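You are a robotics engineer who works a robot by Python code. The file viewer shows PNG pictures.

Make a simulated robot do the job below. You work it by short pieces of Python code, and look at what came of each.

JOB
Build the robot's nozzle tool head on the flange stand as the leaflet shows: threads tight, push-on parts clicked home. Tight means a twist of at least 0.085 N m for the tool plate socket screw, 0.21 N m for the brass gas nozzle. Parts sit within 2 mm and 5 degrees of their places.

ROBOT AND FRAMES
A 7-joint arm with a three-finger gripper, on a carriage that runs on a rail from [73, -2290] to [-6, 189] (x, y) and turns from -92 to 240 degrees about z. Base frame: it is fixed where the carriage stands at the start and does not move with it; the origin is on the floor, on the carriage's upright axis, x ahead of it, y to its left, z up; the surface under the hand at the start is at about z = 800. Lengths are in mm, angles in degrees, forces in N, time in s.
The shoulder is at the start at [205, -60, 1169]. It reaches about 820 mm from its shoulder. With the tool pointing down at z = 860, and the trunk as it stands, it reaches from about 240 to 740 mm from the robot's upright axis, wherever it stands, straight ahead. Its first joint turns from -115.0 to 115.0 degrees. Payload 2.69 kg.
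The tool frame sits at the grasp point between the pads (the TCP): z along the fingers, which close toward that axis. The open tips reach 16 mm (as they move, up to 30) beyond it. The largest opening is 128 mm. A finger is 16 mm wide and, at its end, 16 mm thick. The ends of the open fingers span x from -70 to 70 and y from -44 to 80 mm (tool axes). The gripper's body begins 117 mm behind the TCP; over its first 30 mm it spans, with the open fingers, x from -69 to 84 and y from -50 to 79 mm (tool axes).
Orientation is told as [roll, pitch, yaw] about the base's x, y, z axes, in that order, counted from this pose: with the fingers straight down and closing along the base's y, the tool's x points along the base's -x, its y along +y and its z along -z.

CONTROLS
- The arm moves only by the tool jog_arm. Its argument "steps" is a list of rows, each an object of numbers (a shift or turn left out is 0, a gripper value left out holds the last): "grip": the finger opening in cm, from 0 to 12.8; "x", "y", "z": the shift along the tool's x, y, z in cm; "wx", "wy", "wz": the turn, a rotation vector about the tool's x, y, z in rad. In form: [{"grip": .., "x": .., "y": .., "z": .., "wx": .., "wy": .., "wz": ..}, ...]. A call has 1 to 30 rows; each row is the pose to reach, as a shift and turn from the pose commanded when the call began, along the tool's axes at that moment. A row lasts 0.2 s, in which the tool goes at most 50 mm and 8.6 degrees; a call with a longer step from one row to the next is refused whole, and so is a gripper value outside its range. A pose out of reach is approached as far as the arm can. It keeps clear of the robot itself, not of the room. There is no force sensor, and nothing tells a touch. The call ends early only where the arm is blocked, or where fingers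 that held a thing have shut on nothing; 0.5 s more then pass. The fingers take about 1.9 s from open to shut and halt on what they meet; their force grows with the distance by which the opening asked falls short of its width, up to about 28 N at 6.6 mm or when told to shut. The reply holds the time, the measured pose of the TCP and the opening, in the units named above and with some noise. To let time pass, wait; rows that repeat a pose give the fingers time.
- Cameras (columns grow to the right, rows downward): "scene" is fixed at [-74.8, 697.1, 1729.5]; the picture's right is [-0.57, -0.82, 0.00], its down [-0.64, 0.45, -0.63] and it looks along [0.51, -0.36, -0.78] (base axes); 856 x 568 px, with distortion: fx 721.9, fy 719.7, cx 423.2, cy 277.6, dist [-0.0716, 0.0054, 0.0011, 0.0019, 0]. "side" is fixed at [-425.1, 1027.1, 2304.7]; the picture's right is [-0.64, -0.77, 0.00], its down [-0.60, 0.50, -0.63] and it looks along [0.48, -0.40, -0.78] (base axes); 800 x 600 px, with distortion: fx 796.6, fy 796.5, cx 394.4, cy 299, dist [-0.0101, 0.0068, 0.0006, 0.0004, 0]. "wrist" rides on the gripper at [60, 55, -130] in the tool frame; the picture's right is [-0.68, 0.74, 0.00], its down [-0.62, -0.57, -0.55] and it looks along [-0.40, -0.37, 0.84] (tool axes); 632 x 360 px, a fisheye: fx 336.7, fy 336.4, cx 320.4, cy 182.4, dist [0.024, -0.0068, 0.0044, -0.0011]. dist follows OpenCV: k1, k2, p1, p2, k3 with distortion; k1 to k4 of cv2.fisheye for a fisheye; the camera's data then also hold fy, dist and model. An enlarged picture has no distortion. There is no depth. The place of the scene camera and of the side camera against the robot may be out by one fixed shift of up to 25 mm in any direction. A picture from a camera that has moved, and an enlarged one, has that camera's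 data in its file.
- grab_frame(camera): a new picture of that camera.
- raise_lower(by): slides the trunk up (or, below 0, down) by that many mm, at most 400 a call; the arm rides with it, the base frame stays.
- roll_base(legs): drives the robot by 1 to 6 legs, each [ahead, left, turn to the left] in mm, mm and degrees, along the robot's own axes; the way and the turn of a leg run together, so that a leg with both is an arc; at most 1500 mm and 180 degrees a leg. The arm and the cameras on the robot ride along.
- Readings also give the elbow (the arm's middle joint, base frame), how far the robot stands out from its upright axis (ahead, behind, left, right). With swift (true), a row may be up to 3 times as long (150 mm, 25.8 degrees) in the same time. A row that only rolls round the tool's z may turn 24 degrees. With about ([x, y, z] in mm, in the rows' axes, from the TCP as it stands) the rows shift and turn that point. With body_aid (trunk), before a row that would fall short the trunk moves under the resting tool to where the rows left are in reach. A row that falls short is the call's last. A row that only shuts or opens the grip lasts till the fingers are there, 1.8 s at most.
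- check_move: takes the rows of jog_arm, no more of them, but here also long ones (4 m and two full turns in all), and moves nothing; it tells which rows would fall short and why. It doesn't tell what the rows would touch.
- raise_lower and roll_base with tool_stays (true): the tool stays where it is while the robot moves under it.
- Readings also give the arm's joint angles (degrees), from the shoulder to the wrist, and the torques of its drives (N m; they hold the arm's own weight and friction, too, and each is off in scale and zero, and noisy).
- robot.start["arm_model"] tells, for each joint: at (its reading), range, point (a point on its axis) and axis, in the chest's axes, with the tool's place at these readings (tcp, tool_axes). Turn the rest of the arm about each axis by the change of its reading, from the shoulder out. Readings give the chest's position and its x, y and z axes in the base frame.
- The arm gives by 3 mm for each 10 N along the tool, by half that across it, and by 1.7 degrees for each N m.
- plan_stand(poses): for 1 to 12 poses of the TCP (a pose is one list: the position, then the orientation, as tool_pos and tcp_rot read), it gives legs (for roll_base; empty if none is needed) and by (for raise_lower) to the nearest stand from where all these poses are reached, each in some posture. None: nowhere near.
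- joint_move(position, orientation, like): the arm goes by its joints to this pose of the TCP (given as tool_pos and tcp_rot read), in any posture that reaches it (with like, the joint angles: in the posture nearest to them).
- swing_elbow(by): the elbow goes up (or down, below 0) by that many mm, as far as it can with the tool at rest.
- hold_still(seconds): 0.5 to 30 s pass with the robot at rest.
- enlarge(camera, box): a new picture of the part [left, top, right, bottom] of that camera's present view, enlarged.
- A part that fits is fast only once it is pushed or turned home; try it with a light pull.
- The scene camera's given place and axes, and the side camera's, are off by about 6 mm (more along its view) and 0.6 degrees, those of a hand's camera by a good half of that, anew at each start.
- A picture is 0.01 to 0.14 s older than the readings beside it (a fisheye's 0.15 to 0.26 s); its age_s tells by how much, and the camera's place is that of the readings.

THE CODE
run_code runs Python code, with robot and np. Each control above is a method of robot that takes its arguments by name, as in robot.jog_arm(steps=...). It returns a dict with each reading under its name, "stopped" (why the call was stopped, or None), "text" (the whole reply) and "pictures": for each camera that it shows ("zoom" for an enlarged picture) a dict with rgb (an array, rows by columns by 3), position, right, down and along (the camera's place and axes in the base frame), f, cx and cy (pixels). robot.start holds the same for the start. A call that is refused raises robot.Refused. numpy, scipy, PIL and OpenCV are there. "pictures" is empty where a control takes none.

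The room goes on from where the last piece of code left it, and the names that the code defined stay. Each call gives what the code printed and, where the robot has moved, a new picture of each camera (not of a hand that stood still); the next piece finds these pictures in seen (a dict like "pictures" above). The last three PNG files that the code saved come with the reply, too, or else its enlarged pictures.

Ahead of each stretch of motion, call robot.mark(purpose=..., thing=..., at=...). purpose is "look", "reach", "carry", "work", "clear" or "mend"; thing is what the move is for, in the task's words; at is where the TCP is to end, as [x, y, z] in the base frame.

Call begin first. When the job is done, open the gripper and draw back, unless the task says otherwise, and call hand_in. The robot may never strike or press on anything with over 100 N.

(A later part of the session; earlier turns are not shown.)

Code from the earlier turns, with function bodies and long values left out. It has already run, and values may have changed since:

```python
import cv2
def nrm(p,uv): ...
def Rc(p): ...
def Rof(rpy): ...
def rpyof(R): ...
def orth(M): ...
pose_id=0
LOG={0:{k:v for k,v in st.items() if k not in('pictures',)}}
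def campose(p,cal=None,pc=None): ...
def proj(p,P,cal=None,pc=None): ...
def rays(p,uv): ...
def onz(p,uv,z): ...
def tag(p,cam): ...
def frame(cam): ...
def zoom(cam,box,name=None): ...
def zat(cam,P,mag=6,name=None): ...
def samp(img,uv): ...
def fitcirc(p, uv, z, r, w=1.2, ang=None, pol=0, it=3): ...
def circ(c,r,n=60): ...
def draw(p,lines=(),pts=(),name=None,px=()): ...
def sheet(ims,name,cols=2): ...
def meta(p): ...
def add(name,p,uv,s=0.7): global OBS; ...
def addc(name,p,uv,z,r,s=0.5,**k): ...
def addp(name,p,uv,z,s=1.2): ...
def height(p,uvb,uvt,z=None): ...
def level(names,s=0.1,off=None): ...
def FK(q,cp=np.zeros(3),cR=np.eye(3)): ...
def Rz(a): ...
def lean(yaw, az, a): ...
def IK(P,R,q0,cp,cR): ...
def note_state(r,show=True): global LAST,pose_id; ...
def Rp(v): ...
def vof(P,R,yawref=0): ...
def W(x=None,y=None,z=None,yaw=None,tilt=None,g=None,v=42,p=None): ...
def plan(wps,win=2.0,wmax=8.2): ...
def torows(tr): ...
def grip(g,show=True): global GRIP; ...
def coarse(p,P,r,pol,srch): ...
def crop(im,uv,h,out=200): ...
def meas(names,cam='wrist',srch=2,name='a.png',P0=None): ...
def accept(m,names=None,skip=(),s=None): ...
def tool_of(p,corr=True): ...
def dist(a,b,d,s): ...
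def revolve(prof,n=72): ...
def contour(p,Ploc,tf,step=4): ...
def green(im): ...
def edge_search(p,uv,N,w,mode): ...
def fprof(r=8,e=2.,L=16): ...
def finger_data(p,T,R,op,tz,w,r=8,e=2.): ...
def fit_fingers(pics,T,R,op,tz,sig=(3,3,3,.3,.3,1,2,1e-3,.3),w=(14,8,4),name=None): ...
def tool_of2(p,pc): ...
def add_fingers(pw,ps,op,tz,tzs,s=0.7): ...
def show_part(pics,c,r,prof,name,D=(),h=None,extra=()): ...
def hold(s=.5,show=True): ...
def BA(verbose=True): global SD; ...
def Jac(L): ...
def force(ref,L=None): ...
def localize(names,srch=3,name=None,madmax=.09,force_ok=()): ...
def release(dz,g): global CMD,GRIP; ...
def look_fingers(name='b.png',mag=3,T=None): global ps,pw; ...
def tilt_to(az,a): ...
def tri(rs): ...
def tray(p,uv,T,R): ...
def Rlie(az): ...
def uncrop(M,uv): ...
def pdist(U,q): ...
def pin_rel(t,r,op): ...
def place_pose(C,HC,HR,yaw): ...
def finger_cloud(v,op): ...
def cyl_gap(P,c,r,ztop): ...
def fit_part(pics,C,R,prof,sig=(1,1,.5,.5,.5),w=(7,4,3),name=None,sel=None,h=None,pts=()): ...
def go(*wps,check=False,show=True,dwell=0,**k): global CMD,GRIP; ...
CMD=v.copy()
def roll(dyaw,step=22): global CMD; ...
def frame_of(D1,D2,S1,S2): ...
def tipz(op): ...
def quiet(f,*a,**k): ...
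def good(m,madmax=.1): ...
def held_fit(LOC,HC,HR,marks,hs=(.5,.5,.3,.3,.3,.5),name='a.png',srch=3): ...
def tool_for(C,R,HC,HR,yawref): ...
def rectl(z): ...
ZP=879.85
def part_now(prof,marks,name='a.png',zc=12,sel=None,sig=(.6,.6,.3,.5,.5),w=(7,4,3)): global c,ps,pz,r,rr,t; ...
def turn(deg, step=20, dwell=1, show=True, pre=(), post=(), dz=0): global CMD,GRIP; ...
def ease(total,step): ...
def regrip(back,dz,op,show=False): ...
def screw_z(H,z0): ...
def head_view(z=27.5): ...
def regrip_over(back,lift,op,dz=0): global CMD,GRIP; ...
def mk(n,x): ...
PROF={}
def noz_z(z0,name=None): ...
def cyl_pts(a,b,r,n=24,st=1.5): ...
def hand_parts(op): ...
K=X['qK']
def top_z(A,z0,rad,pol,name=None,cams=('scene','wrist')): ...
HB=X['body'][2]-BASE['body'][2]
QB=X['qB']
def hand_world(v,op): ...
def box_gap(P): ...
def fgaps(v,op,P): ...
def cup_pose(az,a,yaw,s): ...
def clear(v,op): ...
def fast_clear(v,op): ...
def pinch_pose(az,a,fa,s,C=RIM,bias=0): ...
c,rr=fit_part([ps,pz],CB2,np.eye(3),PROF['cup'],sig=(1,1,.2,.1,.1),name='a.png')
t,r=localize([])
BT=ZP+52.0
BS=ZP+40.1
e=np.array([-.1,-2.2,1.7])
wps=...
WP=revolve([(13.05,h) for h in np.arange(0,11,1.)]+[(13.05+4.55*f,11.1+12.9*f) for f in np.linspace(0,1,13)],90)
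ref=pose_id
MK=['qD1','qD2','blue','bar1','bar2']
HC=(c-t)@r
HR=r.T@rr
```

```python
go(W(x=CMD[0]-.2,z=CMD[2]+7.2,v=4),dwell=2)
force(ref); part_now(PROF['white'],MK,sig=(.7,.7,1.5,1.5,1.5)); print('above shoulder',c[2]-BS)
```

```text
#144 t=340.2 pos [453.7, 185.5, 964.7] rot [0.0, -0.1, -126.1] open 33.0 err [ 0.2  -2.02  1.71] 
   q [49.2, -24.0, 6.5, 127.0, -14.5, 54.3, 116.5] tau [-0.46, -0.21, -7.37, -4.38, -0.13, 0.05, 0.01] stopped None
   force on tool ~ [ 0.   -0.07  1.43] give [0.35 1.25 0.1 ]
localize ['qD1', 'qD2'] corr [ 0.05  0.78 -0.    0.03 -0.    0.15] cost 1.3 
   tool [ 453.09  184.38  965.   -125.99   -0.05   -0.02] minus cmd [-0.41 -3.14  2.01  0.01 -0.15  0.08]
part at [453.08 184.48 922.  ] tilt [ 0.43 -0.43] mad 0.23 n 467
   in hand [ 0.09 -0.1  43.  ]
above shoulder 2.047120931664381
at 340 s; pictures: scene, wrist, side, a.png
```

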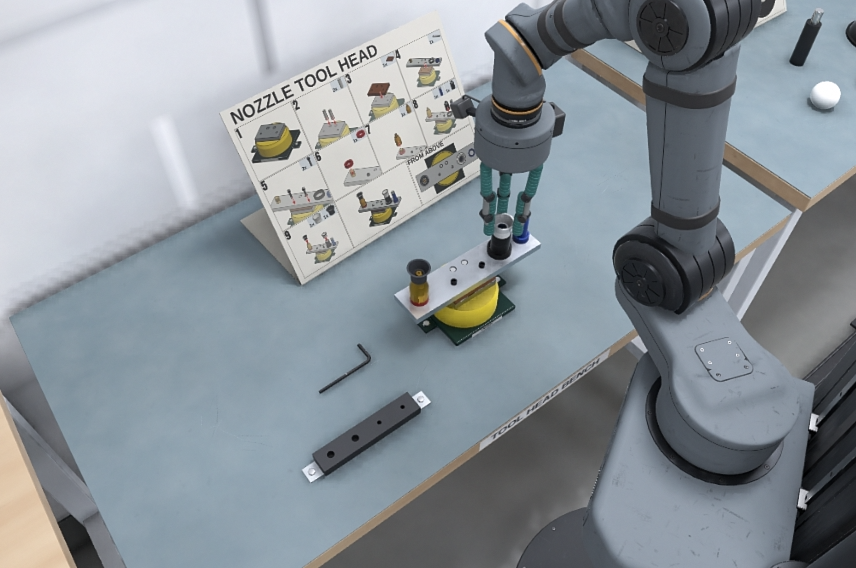

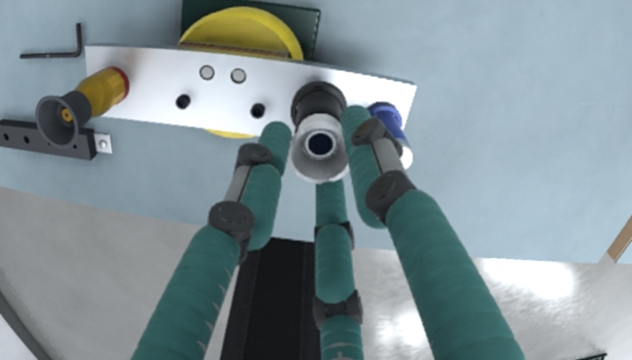

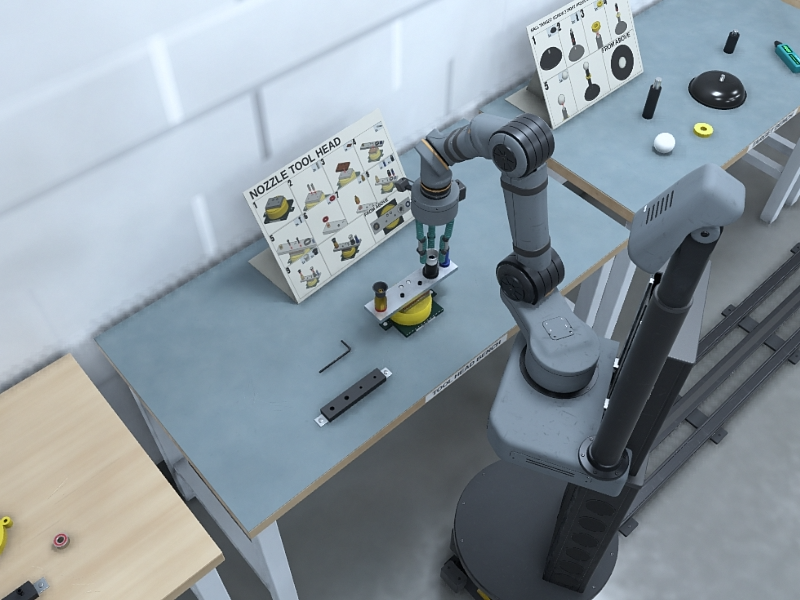

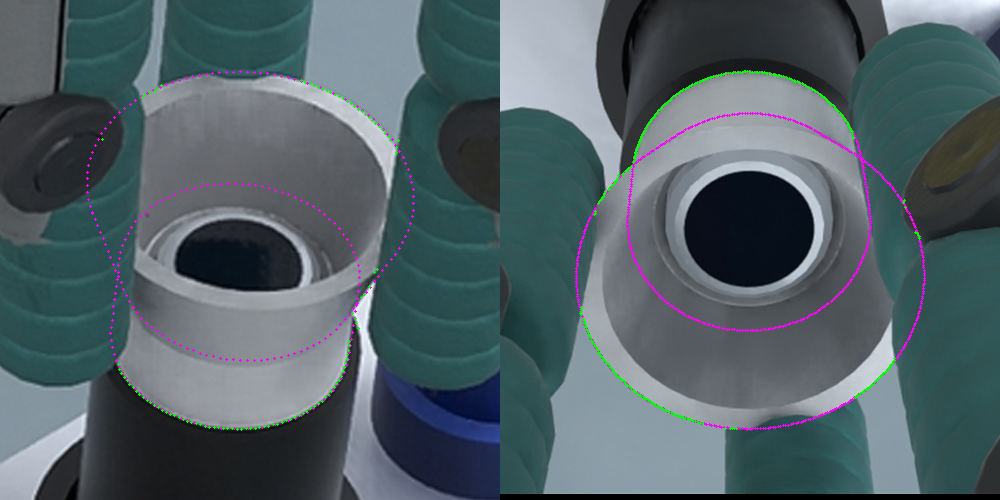

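```python
Q=top_z(np.r_[c[:2],0],c[2]+12.1,7,1,'a.png'); print('sensor base above plate',Q[2]-HB-ZP)
ts,rs=look_fingers('b.png')
for k in (113,114,115,121,122,123,124,134,135,136,137,141,142,143,144): print(k,LOG[k]['cmd'][:3],LOG[k]['tool_pos'],LOG[k]['joint torques'])
```

```text
scene on axis z 933.82 sideways [0.03 0.03] r 7.04 mad 0.11
   wrist on axis z 934.20 sideways [ 0.02 -0.07] r 6.95 mad 0.02
   top at [453.02 184.47 933.93]
sensor base above plate 1.8586841481281908
fingers dx [-0.25 -0.01 -0.21  0.01 -0.   -0.23 -0.05  0.   -0.37] mad px 0.27 55
scene says tool [ 452.85  184.37  964.79 -126.22   -0.05   -0.02] op 32.2  wrist says [453.09 184.38 965.  ]
113 [454.05 188.18 918.  ] [453.1, 185.2, 926.6] [-0.85, -0.91, -5.41, -0.99, 0.49, 0.0, 0.05]
114 [454.05 188.18 925.9 ] [453.2, 185.2, 926.6] [-0.19, -0.01, -13.02, -5.49, -0.05, -0.06, 0.0]
115 [454.05 188.18 925.9 ] [453.9, 185.2, 928.9] [-0.63, -0.03, -10.8, -4.31, -0.07, -0.02, 0.0]
121 [455.05 143.55 929.5 ] [455.5, 141.4, 938.2] [0.29, 0.4, -6.05, -1.5, -0.54, -0.11, 0.03]
122 [455.05 143.85 936.5 ] [455.6, 141.5, 938.2] [-1.22, -0.83, -11.45, -5.19, 0.57, 0.13, -0.02]
123 [455.05 143.65 937.5 ] [455.6, 141.5, 938.2] [-1.17, -0.84, -12.64, -4.77, 0.16, 0.44, 0.06]
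124 [455.05 143.65 937.5 ] [455.1, 142.0, 939.1] [-0.68, 0.58, -10.54, -4.51, -0.15, 0.07, -0.02]
134 [448.78 340.   962.1 ] [448.9, 337.8, 969.1] [0.04, 0.02, -3.55, -0.68, 0.06, 0.21, 0.03]
135 [448.78 340.   968.8 ] [449.0, 337.8, 969.1] [-0.08, -0.27, -7.93, -3.56, 0.16, 0.76, 0.0]
136 [449.18 340.   970.2 ] [449.0, 337.8, 969.1] [-0.27, -0.32, -8.78, -4.05, 0.17, 0.84, 0.0]
137 [449.18 340.   970.2 ] [448.2, 338.4, 973.2] [-0.23, 0.13, -7.81, -4.74, -0.09, 0.06, -0.04]
141 [453.95 187.27 978.99] [453.8, 184.0, 980.6] [-0.04, -0.17, -7.78, -4.64, -0.11, 0.04, -0.03]
142 [453.7  187.52 969.19] [454.1, 185.9, 970.0] [-0.25, 0.04, -7.79, -4.4, -0.08, 0.0, 0.03]
143 [453.7  187.52 955.79] [453.7, 185.9, 964.5] [-0.21, 0.34, -4.39, -2.33, -0.29, -0.39, 0.05]
144 [453.5  187.52 962.99] [453.7, 185.5, 964.7] [-0.46, -0.21, -7.37, -4.38, -0.13, 0.05, 0.01]
at 340 s; pictures: a.png, b.png
```

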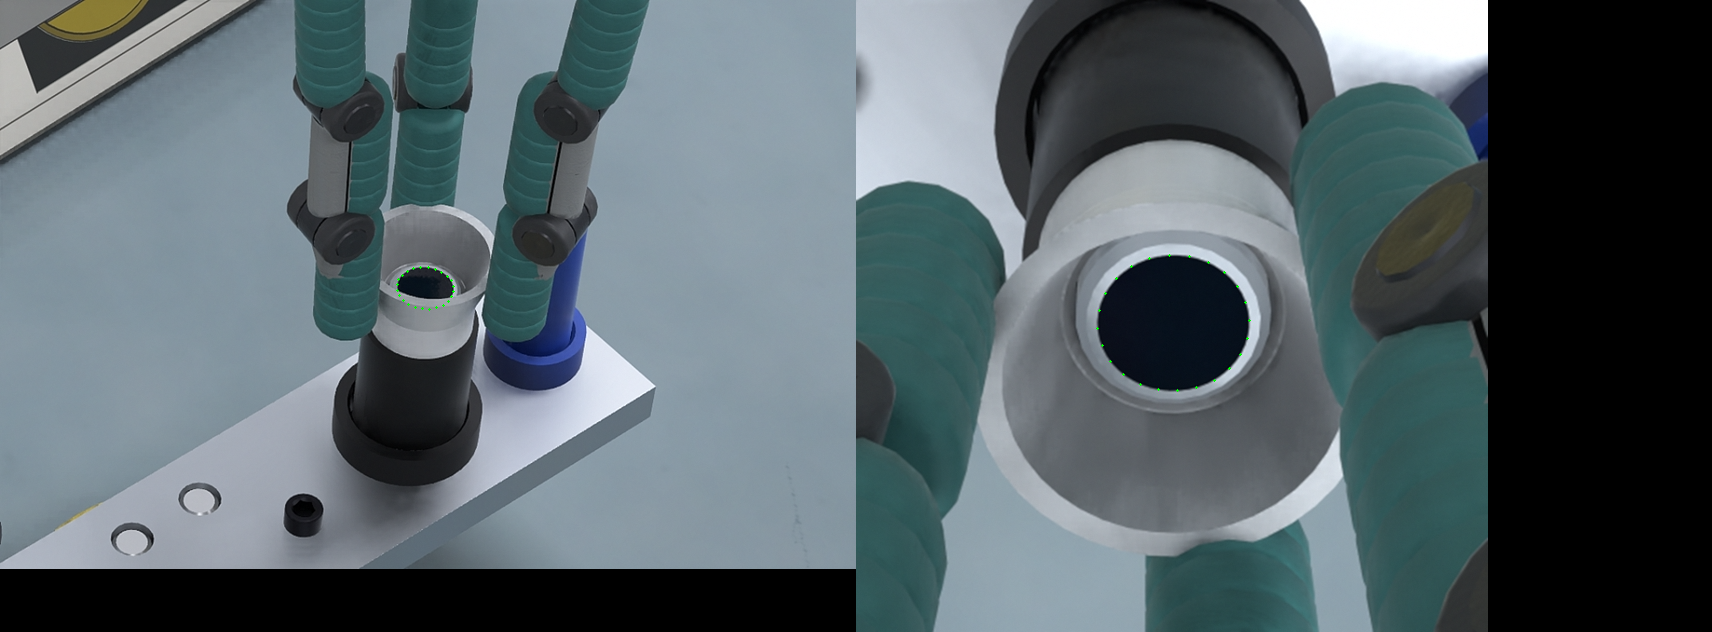

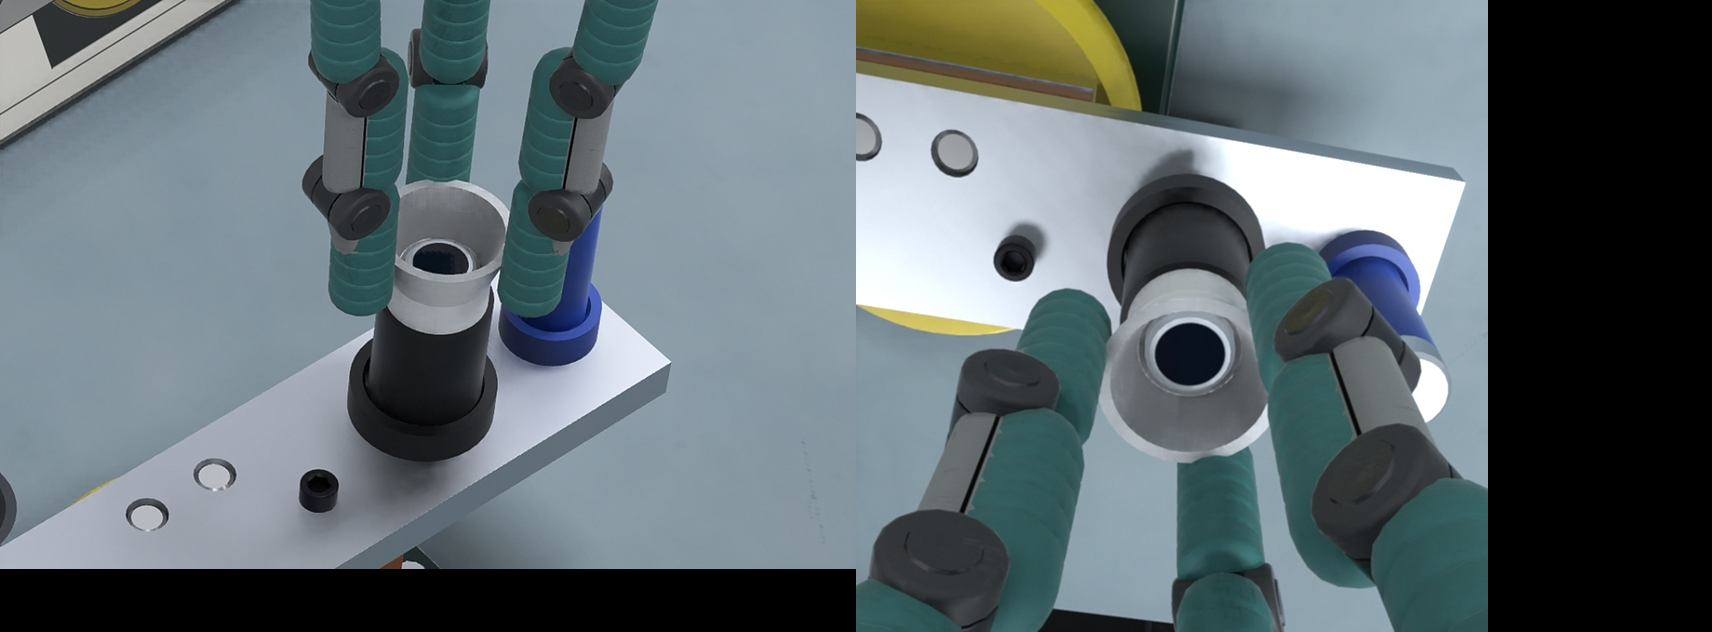

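```python
robot.mark(purpose='mend',thing='black sensor body',at=[K[0],K[1],BS+HC[2]])
ZSEAT=962.9
go(W(x=453.9,y=187.6,z=CMD[2]+11.5,v=5),dwell=2); ref=pose_id
MK=['qD1','qD2','bar1','bar2']
t,r=localize(MK); c=t+r@HC; rr=r@HR
PROF['both']=[PROF['body'][0]]+[[(a,b+40.1) for a,b in pr] for pr in PROF['white']]
c=c-rr[:,2]*40.1; pz=zat('wrist',c+[0,0,35],5); ps=zat('scene',c+[0,0,30])
c,rr=fit_part([ps,pz],c,rr,PROF['both'],sig=(1,1,1,1,1),name='a.png'); print(K,'above ring',c[2]-K[2])
```

```text
#145 t=341.8 pos [454.0, 185.2, 976.4] rot [0.0, -0.1, -126.1] open 33.0 err [ 0.1  -2.4   1.91] 
   q [48.9, -23.8, 5.2, 125.3, -15.6, 57.8, 115.5] tau [-0.14, 0.05, -7.67, -4.89, -0.07, 0.01, -0.03] stopped None
localize ['qD1', 'qD2', 'bar2'] corr [ 0.78 -0.9  -0.52 -0.03 -0.03  0.01] cost 3.8 
   tool [ 453.57  185.48  974.65 -126.15   -0.04    0.02] minus cmd [-0.33 -2.12  0.16 -0.15 -0.14  0.12]
part at [454.11 185.94 892.56] tilt [ 0.39 -0.  ] mad 0.50 n 565
[453.85 185.07 889.85] above ring 2.710748497627037
at 342 s; pictures: scene, wrist, side, a.png
```

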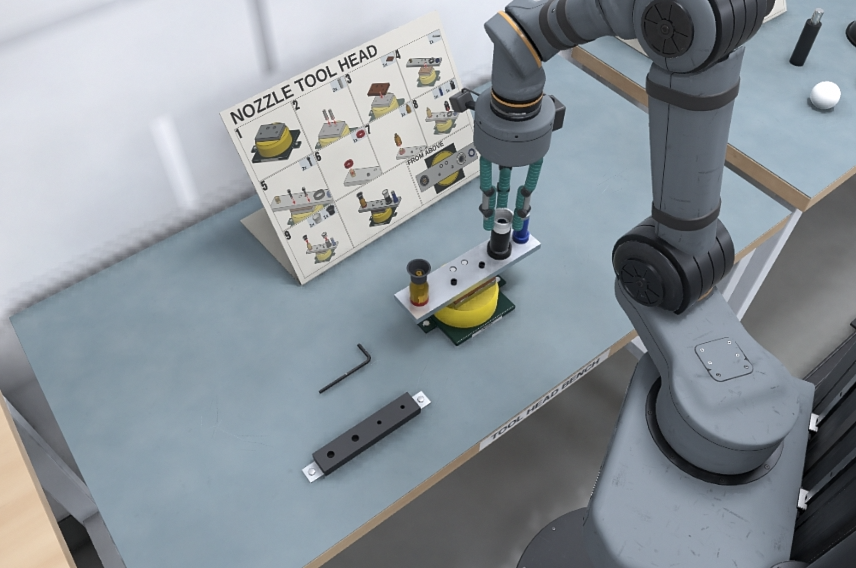

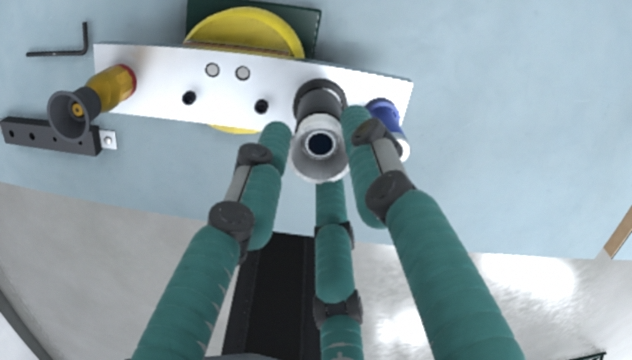

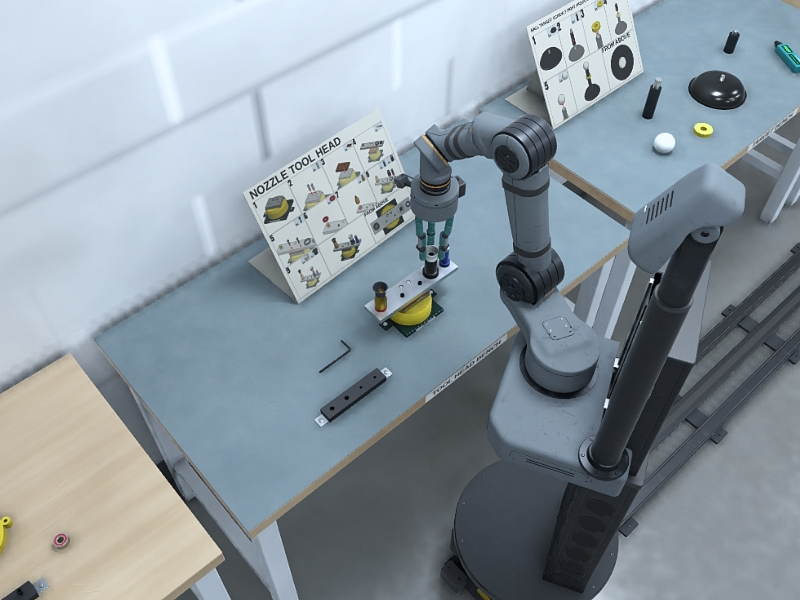

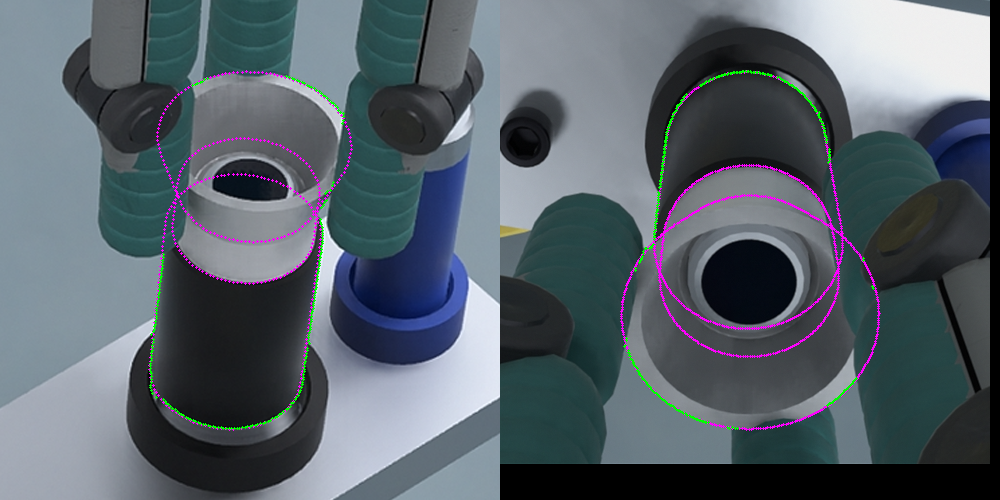

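```python
go(W(x=CMD[0]-.25,z=CMD[2]-1.2,tilt=(-.2,-.1),v=2),W(z=CMD[2]-7.6,v=3),dwell=2)
F=force(ref); t,r=localize(MK); Q=top_z(K,t[2]-42.7+12.1,7,1,'a.png'); print('sensor base above plate',Q[2]-HB-ZP)
```

```text
#146 t=343.3 pos [453.4, 184.1, 969.1] rot [0.1, -0.1, -126.1] open 33.0 err [-0.25 -3.5   2.21] 
   q [48.9, -23.7, 5.9, 126.7, -14.9, 55.4, 116.1] tau [-0.18, -0.09, -7.25, -4.61, -0.04, 0.06, -0.02] stopped None
   force on tool ~ [ 0.16 -0.17  1.26] give [-0.35 -1.1   0.3 ]
localize ['qD1', 'qD2', 'bar2'] corr [-0.58 -0.31 -0.04 -0.01 -0.01  0.03] cost 2.1 
   tool [ 452.62  184.91  968.13 -126.16   -0.07    0.03] minus cmd [-1.03 -2.69  1.24 -0.16  0.13  0.13]
   scene on axis z 937.05 sideways [-0.56 -0.57] r 7.07 mad 0.10
   wrist on axis z 939.80 sideways [-0.03  0.13] r 6.94 mad 0.02
   top at [452.81 184.98 937.77]
sensor base above plate 5.703548779861308
at 343 s; pictures: scene, wrist, side, a.png
```

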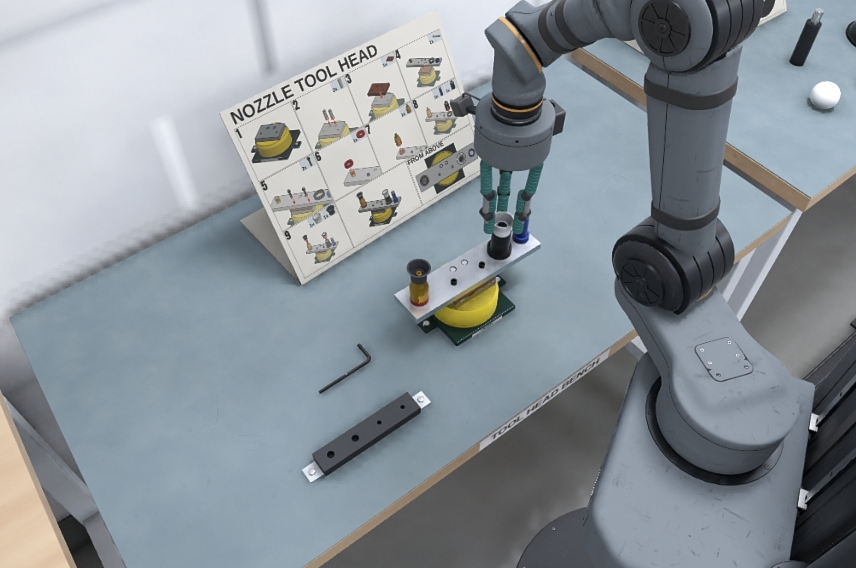

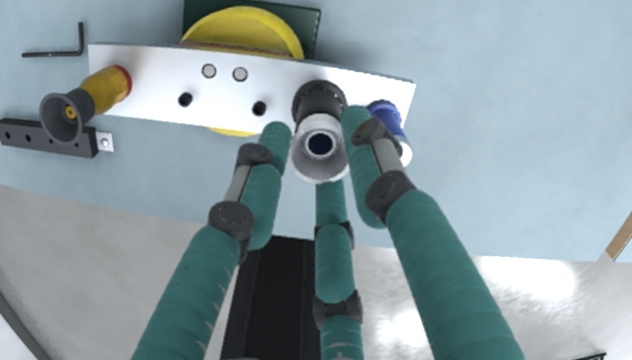

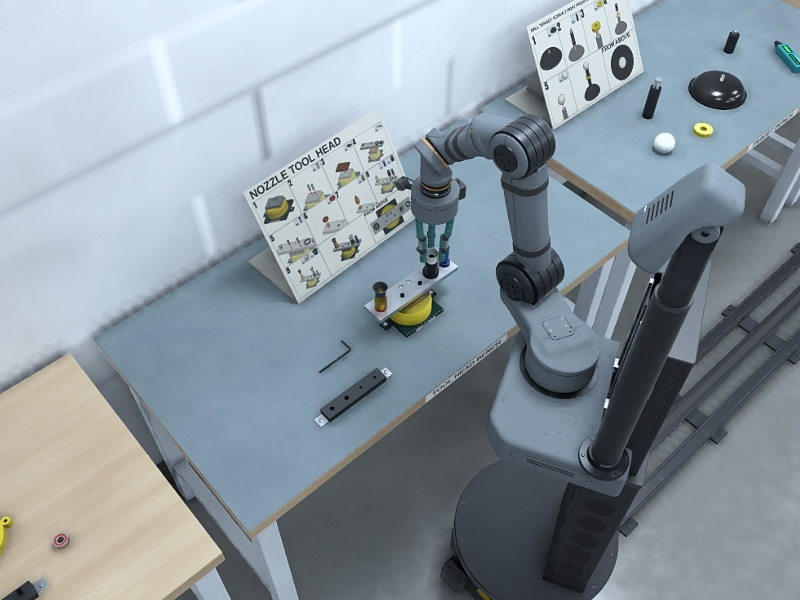

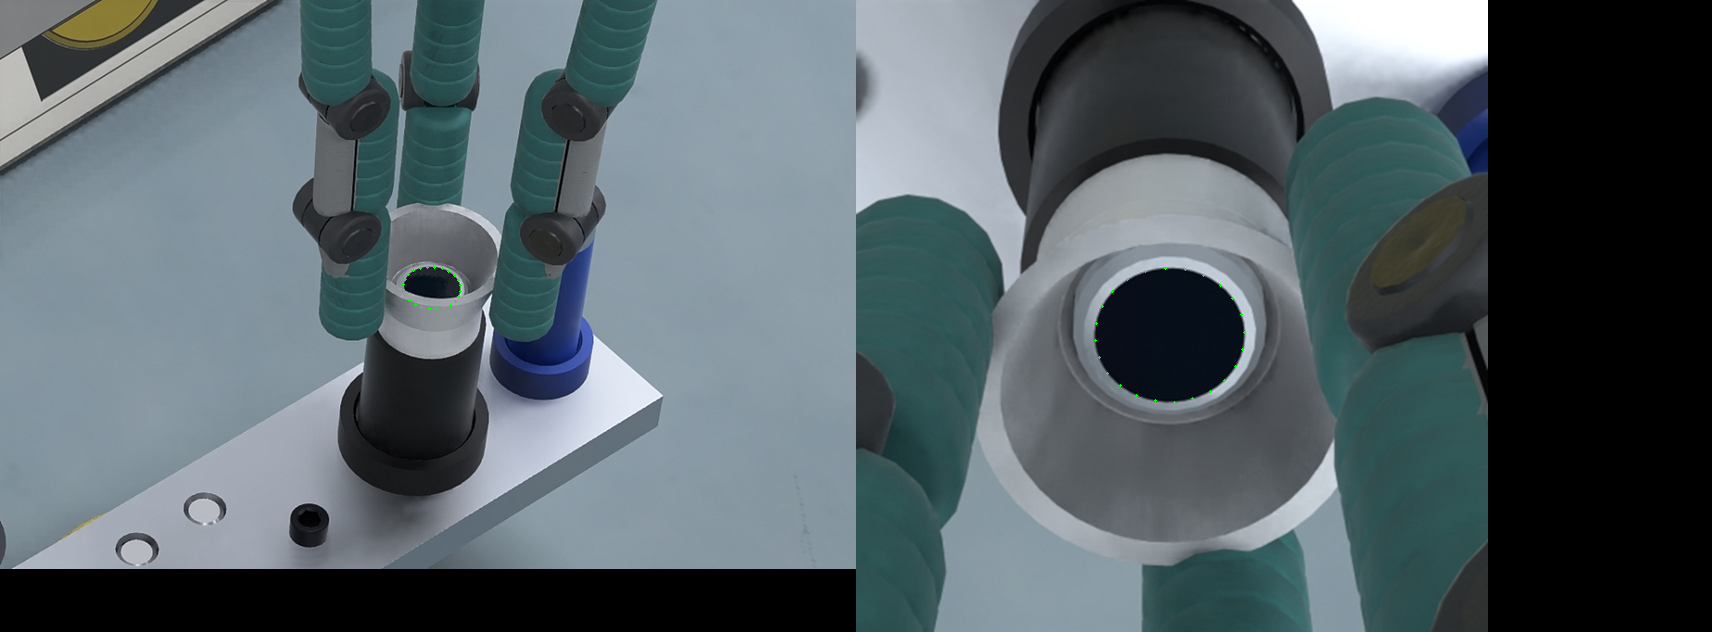

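```python
robot.mark(purpose='work',thing='black sensor body',at=[K[0],K[1],BS+HC[2]])
go(W(x=CMD[0]+.4,z=CMD[2]-2,v=3),W(z=CMD[2]-11.5,v=3),dwell=2)
F=force(ref); t,r=localize(MK); Q=top_z(K,t[2]-42.7+12.1,7,1,'a.png'); print('sensor base above plate',Q[2]-HB-ZP)
```

```text
#147 t=345.0 pos [453.7, 185.5, 963.9] rot [0.3, 0.0, -126.0] open 33.0 err [-0.35 -2.1   8.51] 
   q [48.6, -23.5, 6.7, 127.4, -14.4, 53.3, 116.8] tau [-0.83, -0.49, -3.49, -0.63, 0.23, 0.25, 0.1] stopped None
   force on tool ~ [ 0.93 -1.4  18.81] give [-0.45  0.3   6.6 ]
localize ['qD1', 'qD2'] corr [ 0.82  0.85 -0.15  0.03 -0.03  0.06] cost 2.6 
   tool [ 453.38  185.15  963.36 -126.02   -0.18   -0.35] minus cmd [-0.67 -2.45  7.97 -0.02  0.02 -0.25]
   scene on axis z 932.11 sideways [-0.11 -0.11] r 6.94 mad 0.10
   wrist on axis z 933.18 sideways [-0.01  0.04] r 6.95 mad 0.02
   top at [453.51 185.09 932.42]
sensor base above plate 0.35527881734969924
at 345 s; pictures: scene, wrist, side, a.png
```

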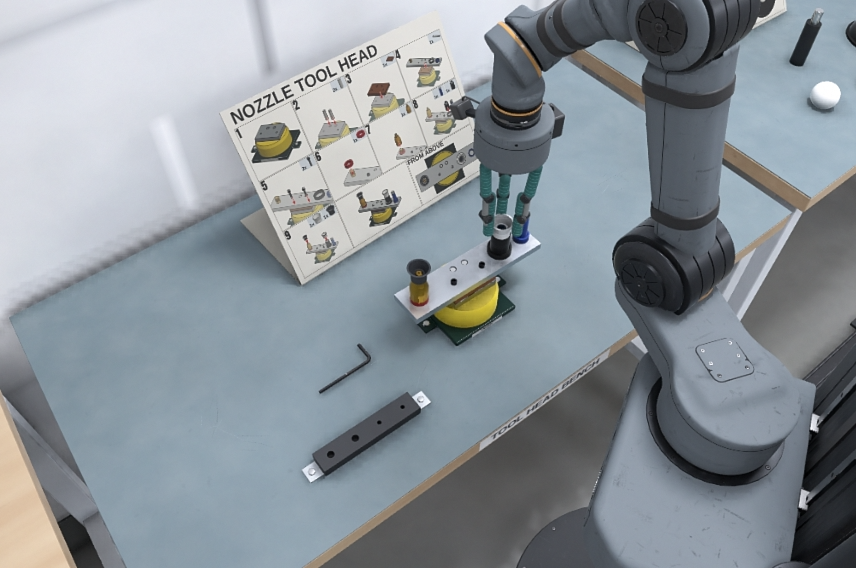

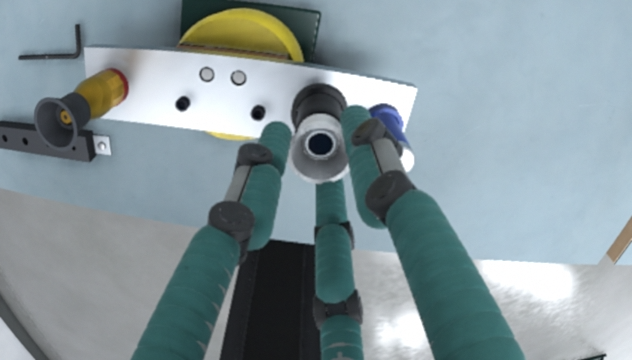

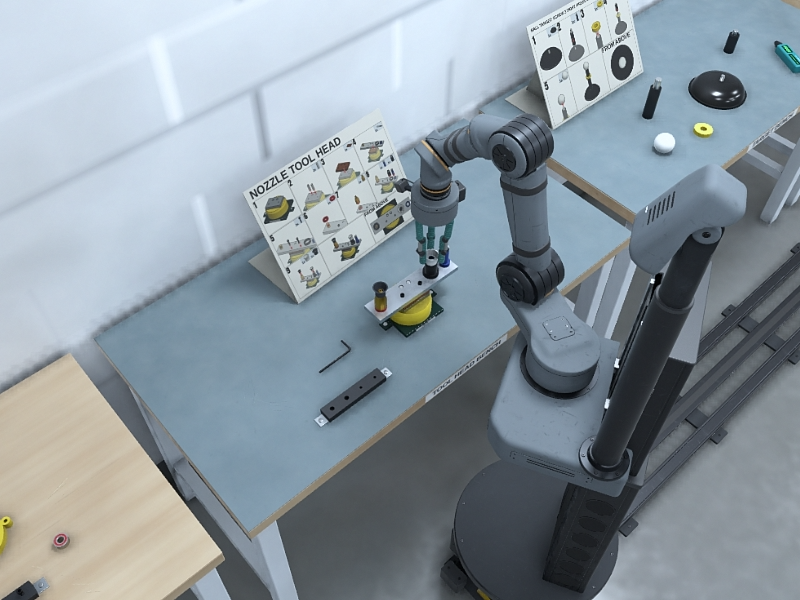

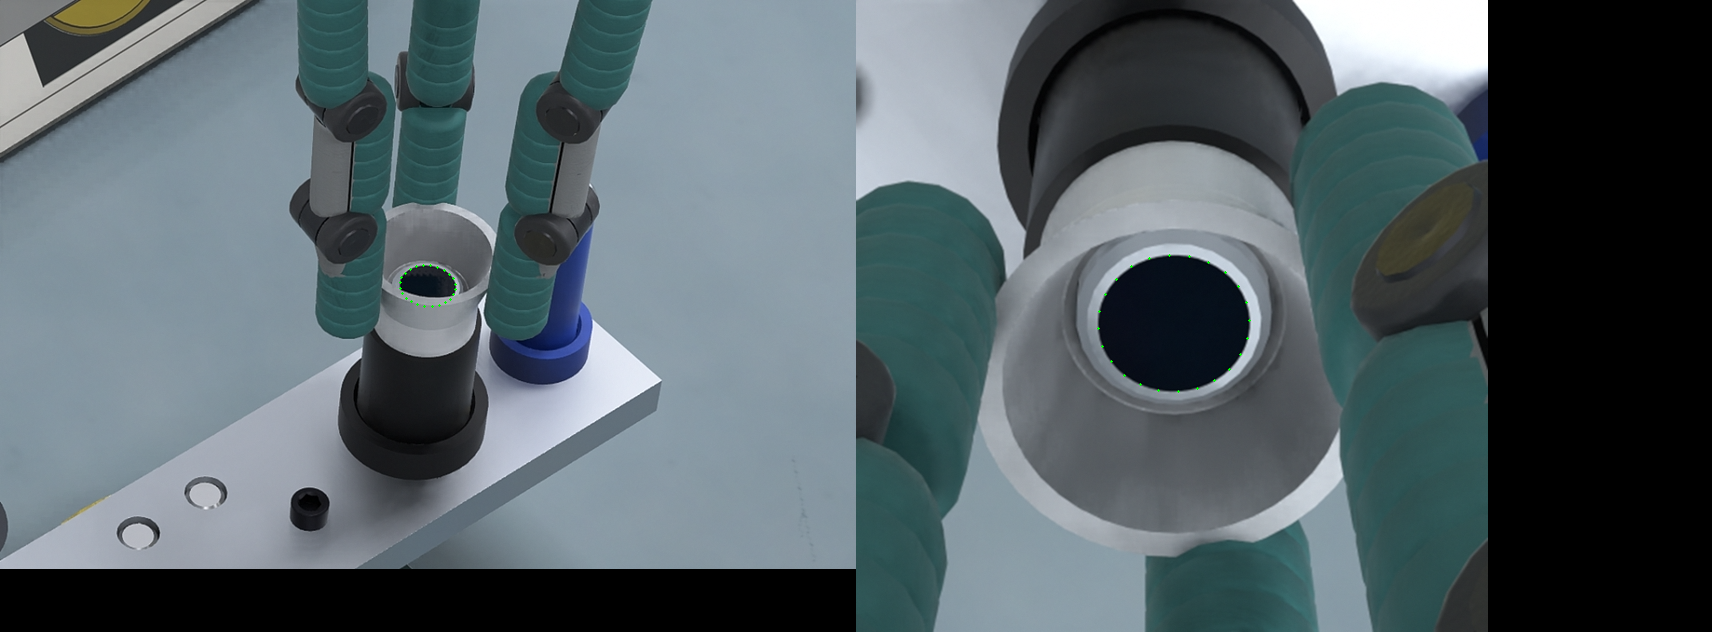

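```python
go(W(x=CMD[0]+.2,y=CMD[1]-.1,z=962.25,v=3),dwell=2)
F=force(ref); force(146); t,r=localize(MK); Q=top_z(K,t[2]-42.7+12.1,7,1,'a.png'); print('sensor base above plate',Q[2]-HB-ZP)
```

```text
#148 t=346.5 pos [454.0, 185.5, 963.9] rot [0.2, -0.1, -125.9] open 33.0 err [-0.25 -2.    1.65] 
   q [48.7, -23.4, 6.6, 127.3, -14.4, 53.8, 116.5] tau [-0.25, 0.06, -8.35, -4.9, -0.04, -0.11, 0.06] stopped None
   force on tool ~ [-0.35 -0.12 -0.26] give [-0.35  0.4  -0.26]
   force on tool ~ [-0.51  0.05 -1.53] give [ 0.    1.5  -0.56]
localize ['qD1', 'qD2', 'bar1'] corr [ 0.92  0.01 -0.68  0.01 -0.03 -0.01] cost 4.1 
   tool [ 453.58  185.09  963.37 -126.07   -0.13   -0.09] minus cmd [-0.67 -2.41  1.12 -0.07  0.07  0.01]
   scene on axis z 932.04 sideways [-0.09 -0.1 ] r 7.03 mad 0.09
   wrist on axis z 933.18 sideways [-0.  0.] r 6.95 mad 0.02
   top at [453.51 185.08 932.38]
sensor base above plate 0.3105876763455626
at 347 s; pictures: scene, wrist, side, a.png
```

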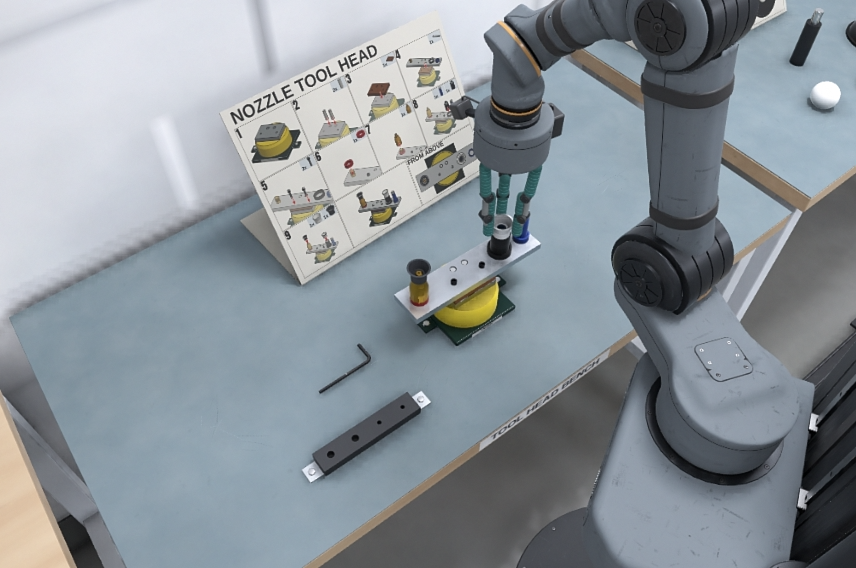

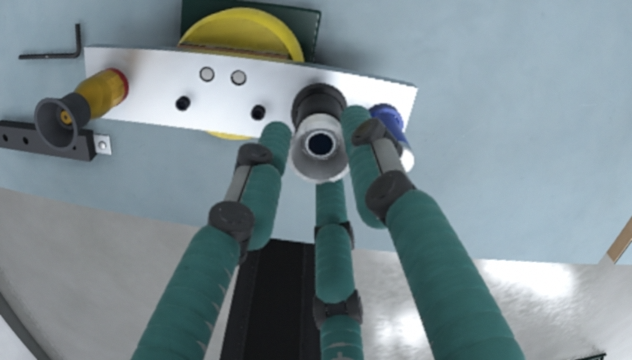

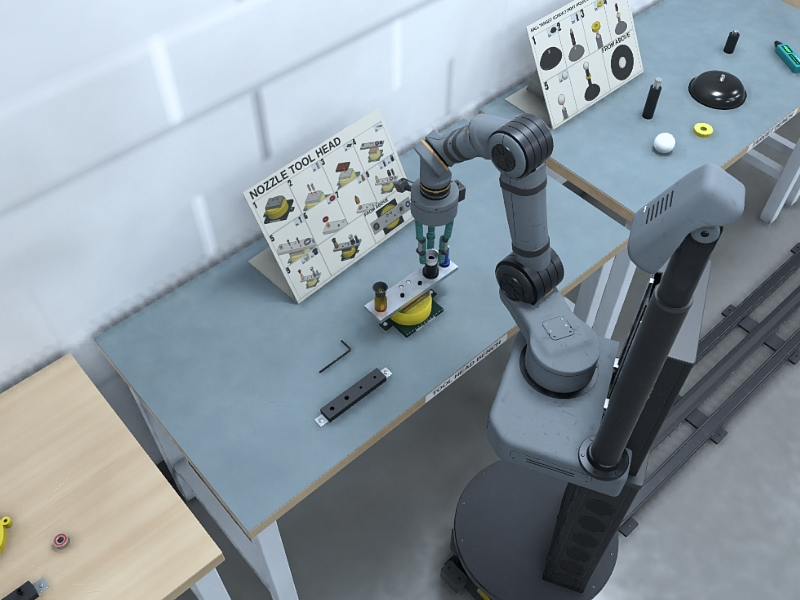

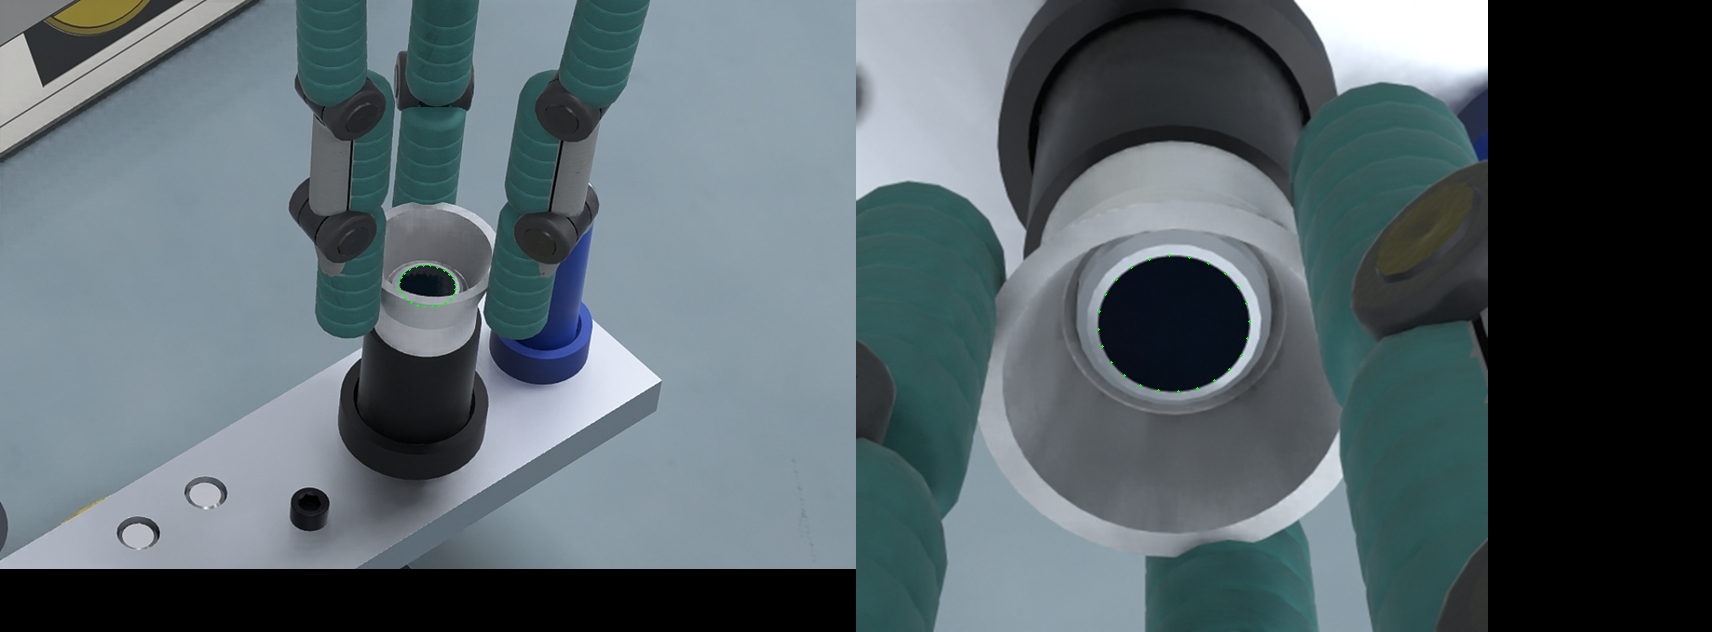

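```python
def tri(A,z0,rad,pol,cams=('scene','wrist'),w=.55,srch=1.5,mag=6):
    O=[];Dd=[];ims=[];info=[]
    for cam in cams:
        P=np.r_[A[:2],z0]; p=zat(cam,P,mag); c_=coarse(p,P,rad,pol,srch); f=fitcirc(p,proj(p,c_),z0,rad,w=w,pol=pol)
        o,d=rays(p,f['uv']); O.append(o); Dd.append(d[0]/np.linalg.norm(d[0])); info.append('%s r %.2f mad %.2f c %s'%(cam,f['r'],f['mad'],np.round(f['c'][:2],2)))
        E=proj(p,circ(f['c'],f['r'],30)); im,M=crop(p['rgb'],f['uv'],max(np.ptp(E,axis=0).max()*.7,20),300)
        for e_ in E: cv2.circle(im,tuple(np.round(M@[*e_,1]).astype(int).tolist()),1,(0,255,0),-1)
        ims.append(im)
    M=[np.eye(3)-np.outer(d,d) for d in Dd]; Q=np.linalg.solve(sum(M),sum(m@o for m,o in zip(M,O))); print(Q,info); return Q,ims
A=np.array([449.3,338.05]); I=[]
for z0,rad,pol in ((950.1,17.05,0),(939.6,1.42,1),(939.3,3.9,0)):
    try: Q,im=tri(A,z0,rad,pol); I+=im
    except Exception as ex: print(ex)
sheet(I,'a.png',4)
p=zat('scene',np.r_[A,935]); pw=zat('wrist',np.r_[A,935]); sheet([p['rgb'],pw['rgb']],'b.png')
```

```text
[449.29 338.06 950.24] ['scene r 17.00 mad 0.03 c [449.43 338.02]', 'wrist r 17.03 mad 0.03 c [449.17 338.15]']
[449.26 338.07 939.13] ['scene r 1.45 mad 0.03 c [448.97 338.3 ]', 'wrist r 1.45 mad 0.03 c [449.49 337.64]']
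[449.24 338.1  938.98] ['scene r 4.01 mad 0.04 c [449.02 338.24]', 'wrist r 3.98 mad 0.05 c [449.42 337.83]']
at 347 s; pictures: a.png, b.png
```

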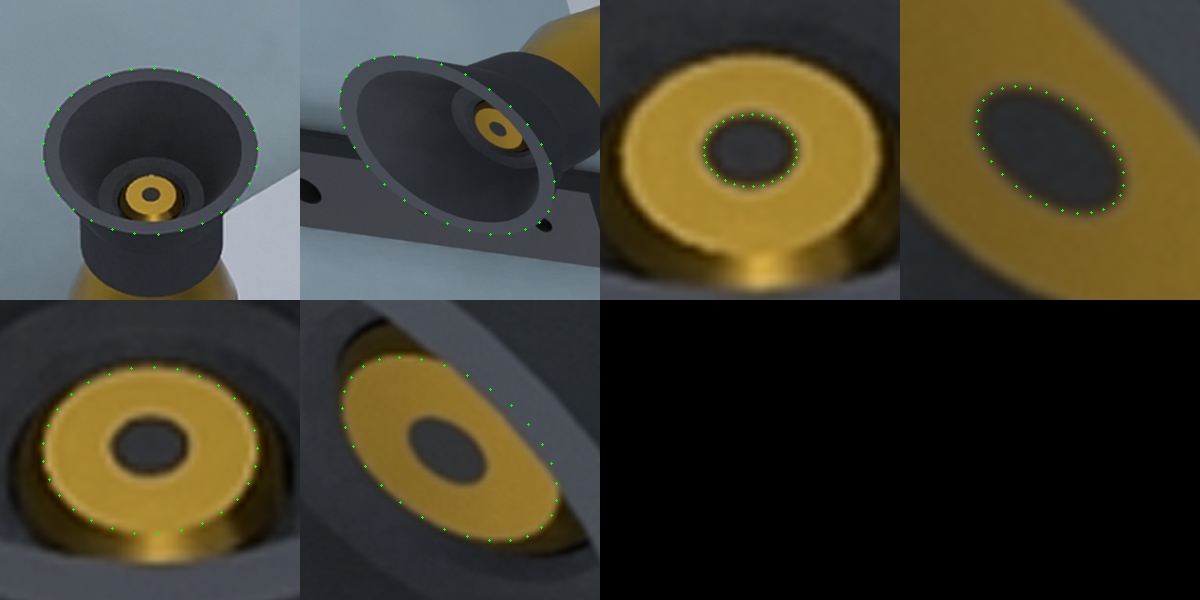

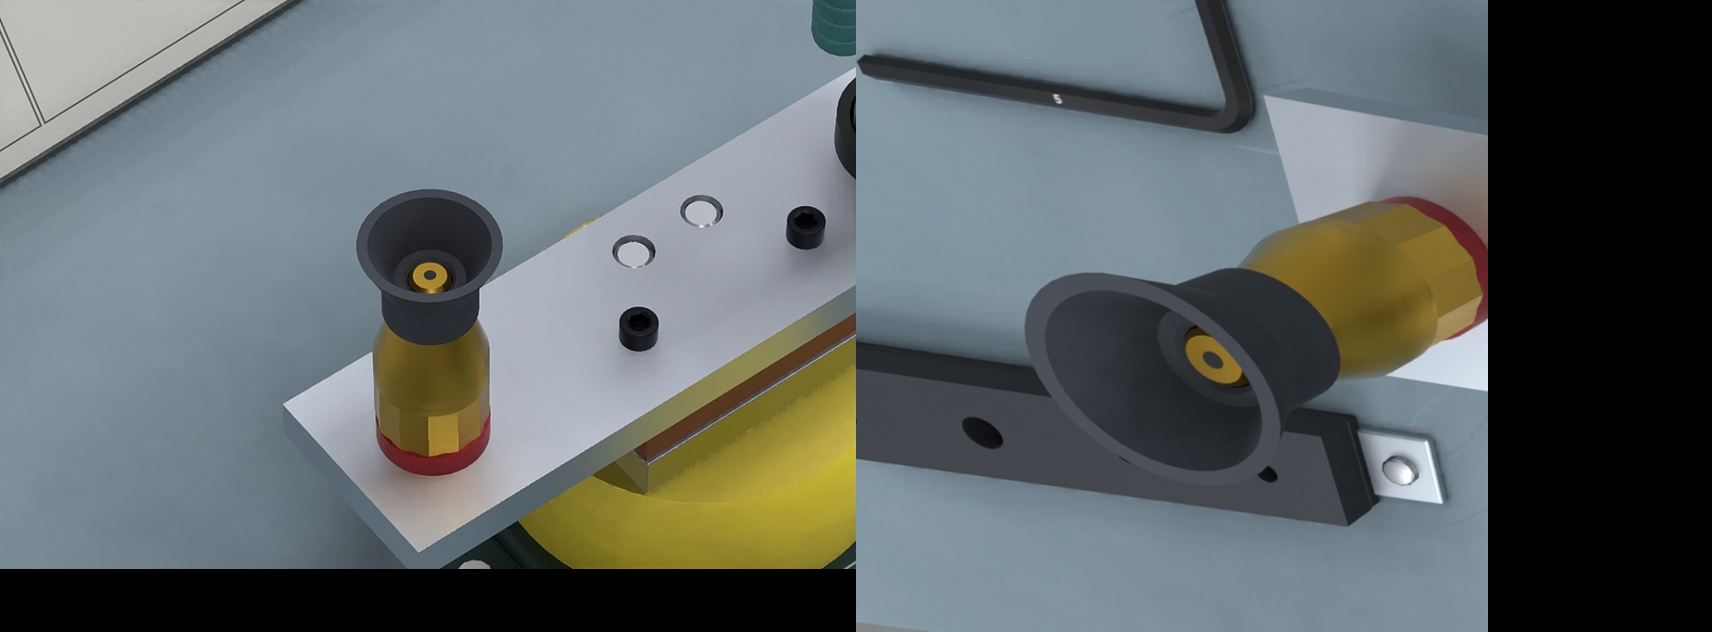

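```python
robot.mark(purpose='clear',thing='white cup',at=[K[0],K[1],1015])
release(-2.5,48)
go(W(z=1012,v=20),dwell=2)
MK=['qD1','qD2','bar1','bar2','bar3']
t,r=localize(MK); I=[]
for nm,A,z0,rad,pol in (('rod top',QB,938,8,0),('blue ring',QB,ZP+10,12.9,0),('lens',K,932.2,7,1),('white rim',K,944.1,17.6,0),('black ring',K,ZP+10,19,0)):
    try: print(nm,end=' '); Q,im=tri(A,z0,rad,pol); I+=im
    except Exception as ex: print(ex)
sheet(I,'a.png',4)
top_z(QB,938,8,0); top_z(K,932.2,7,1)
A=np.r_[(K+QB)[:2]/2,910]; sheet([zat('scene',A)['rgb'],zat('wrist',A,4)['rgb']],'b.png')
```

```text
#149 t=347.4 pos [454.4, 184.9, 962.2] rot [0.2, -0.1, -125.9] open 47.8 err [ 0.15 -2.6   2.45] 
   q [48.7, -23.3, 6.8, 127.6, -14.2, 53.1, 116.6] tau [-0.38, 0.05, -7.6, -4.18, -0.1, -0.06, 0.06] stopped None
#150 t=348.9 pos [454.6, 186.7, 1017.4] rot [0.2, -0.1, -125.9] open 47.8 err [ 0.35 -0.8   5.4 ] 
   q [49.9, -25.5, 1.7, 119.1, -19.3, 69.5, 112.4] tau [-0.39, -0.17, -6.85, -4.78, -0.05, -0.1, 0.01] stopped None
localize ['qD1', 'qD2', 'bar1', 'bar2', 'bar3'] corr [-0.18  0.52 -0.07  0.01 -0.03 -0.06] cost 1.4 
   tool [ 453.51  185.17 1015.16 -126.11   -0.13   -0.1 ] minus cmd [-0.74 -2.33  3.16 -0.11  0.07  0.  ]
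rod top [455.68 141.   935.29] ['scene r 8.54 mad 0.14 c [453.77 142.02]', 'wrist r 8.36 mad 0.21 c [457.07 142.57]']
blue ring [454.79 141.17 889.95] ['scene r 13.01 mad 0.07 c [454.85 141.08]', 'wrist r 12.97 mad 0.04 c [454.76 141.16]']
lens [453.57 185.11 932.51] ['scene r 6.89 mad 0.08 c [453.79 184.93]', 'wrist r 6.94 mad 0.02 c [453.44 185.07]']
white rim [453.53 185.09 944.57] ['scene r 17.53 mad 0.05 c [453.86 184.83]', 'wrist r 17.56 mad 0.02 c [453.31 185.01]']
black ring [454.79 184.83 888.37] ['scene r 18.98 mad 0.09 c [453.6  185.05]', 'wrist r 19.01 mad 0.21 c [455.64 185.54]']
   scene on axis z 942.24 sideways [-0.35 -0.33] r 8.61 mad 0.14
   wrist on axis z 933.30 sideways [-0.15  0.19] r 8.24 mad 0.21
   top at [456.62 141.34 939.98]
   scene on axis z 932.12 sideways [-0.11 -0.12] r 6.99 mad 0.07
   wrist on axis z 933.24 sideways [-0.02  0.08] r 6.95 mad 0.02
   top at [453.53 185.11 932.41]
at 349 s; pictures: scene, wrist, side, a.png, b.png
```

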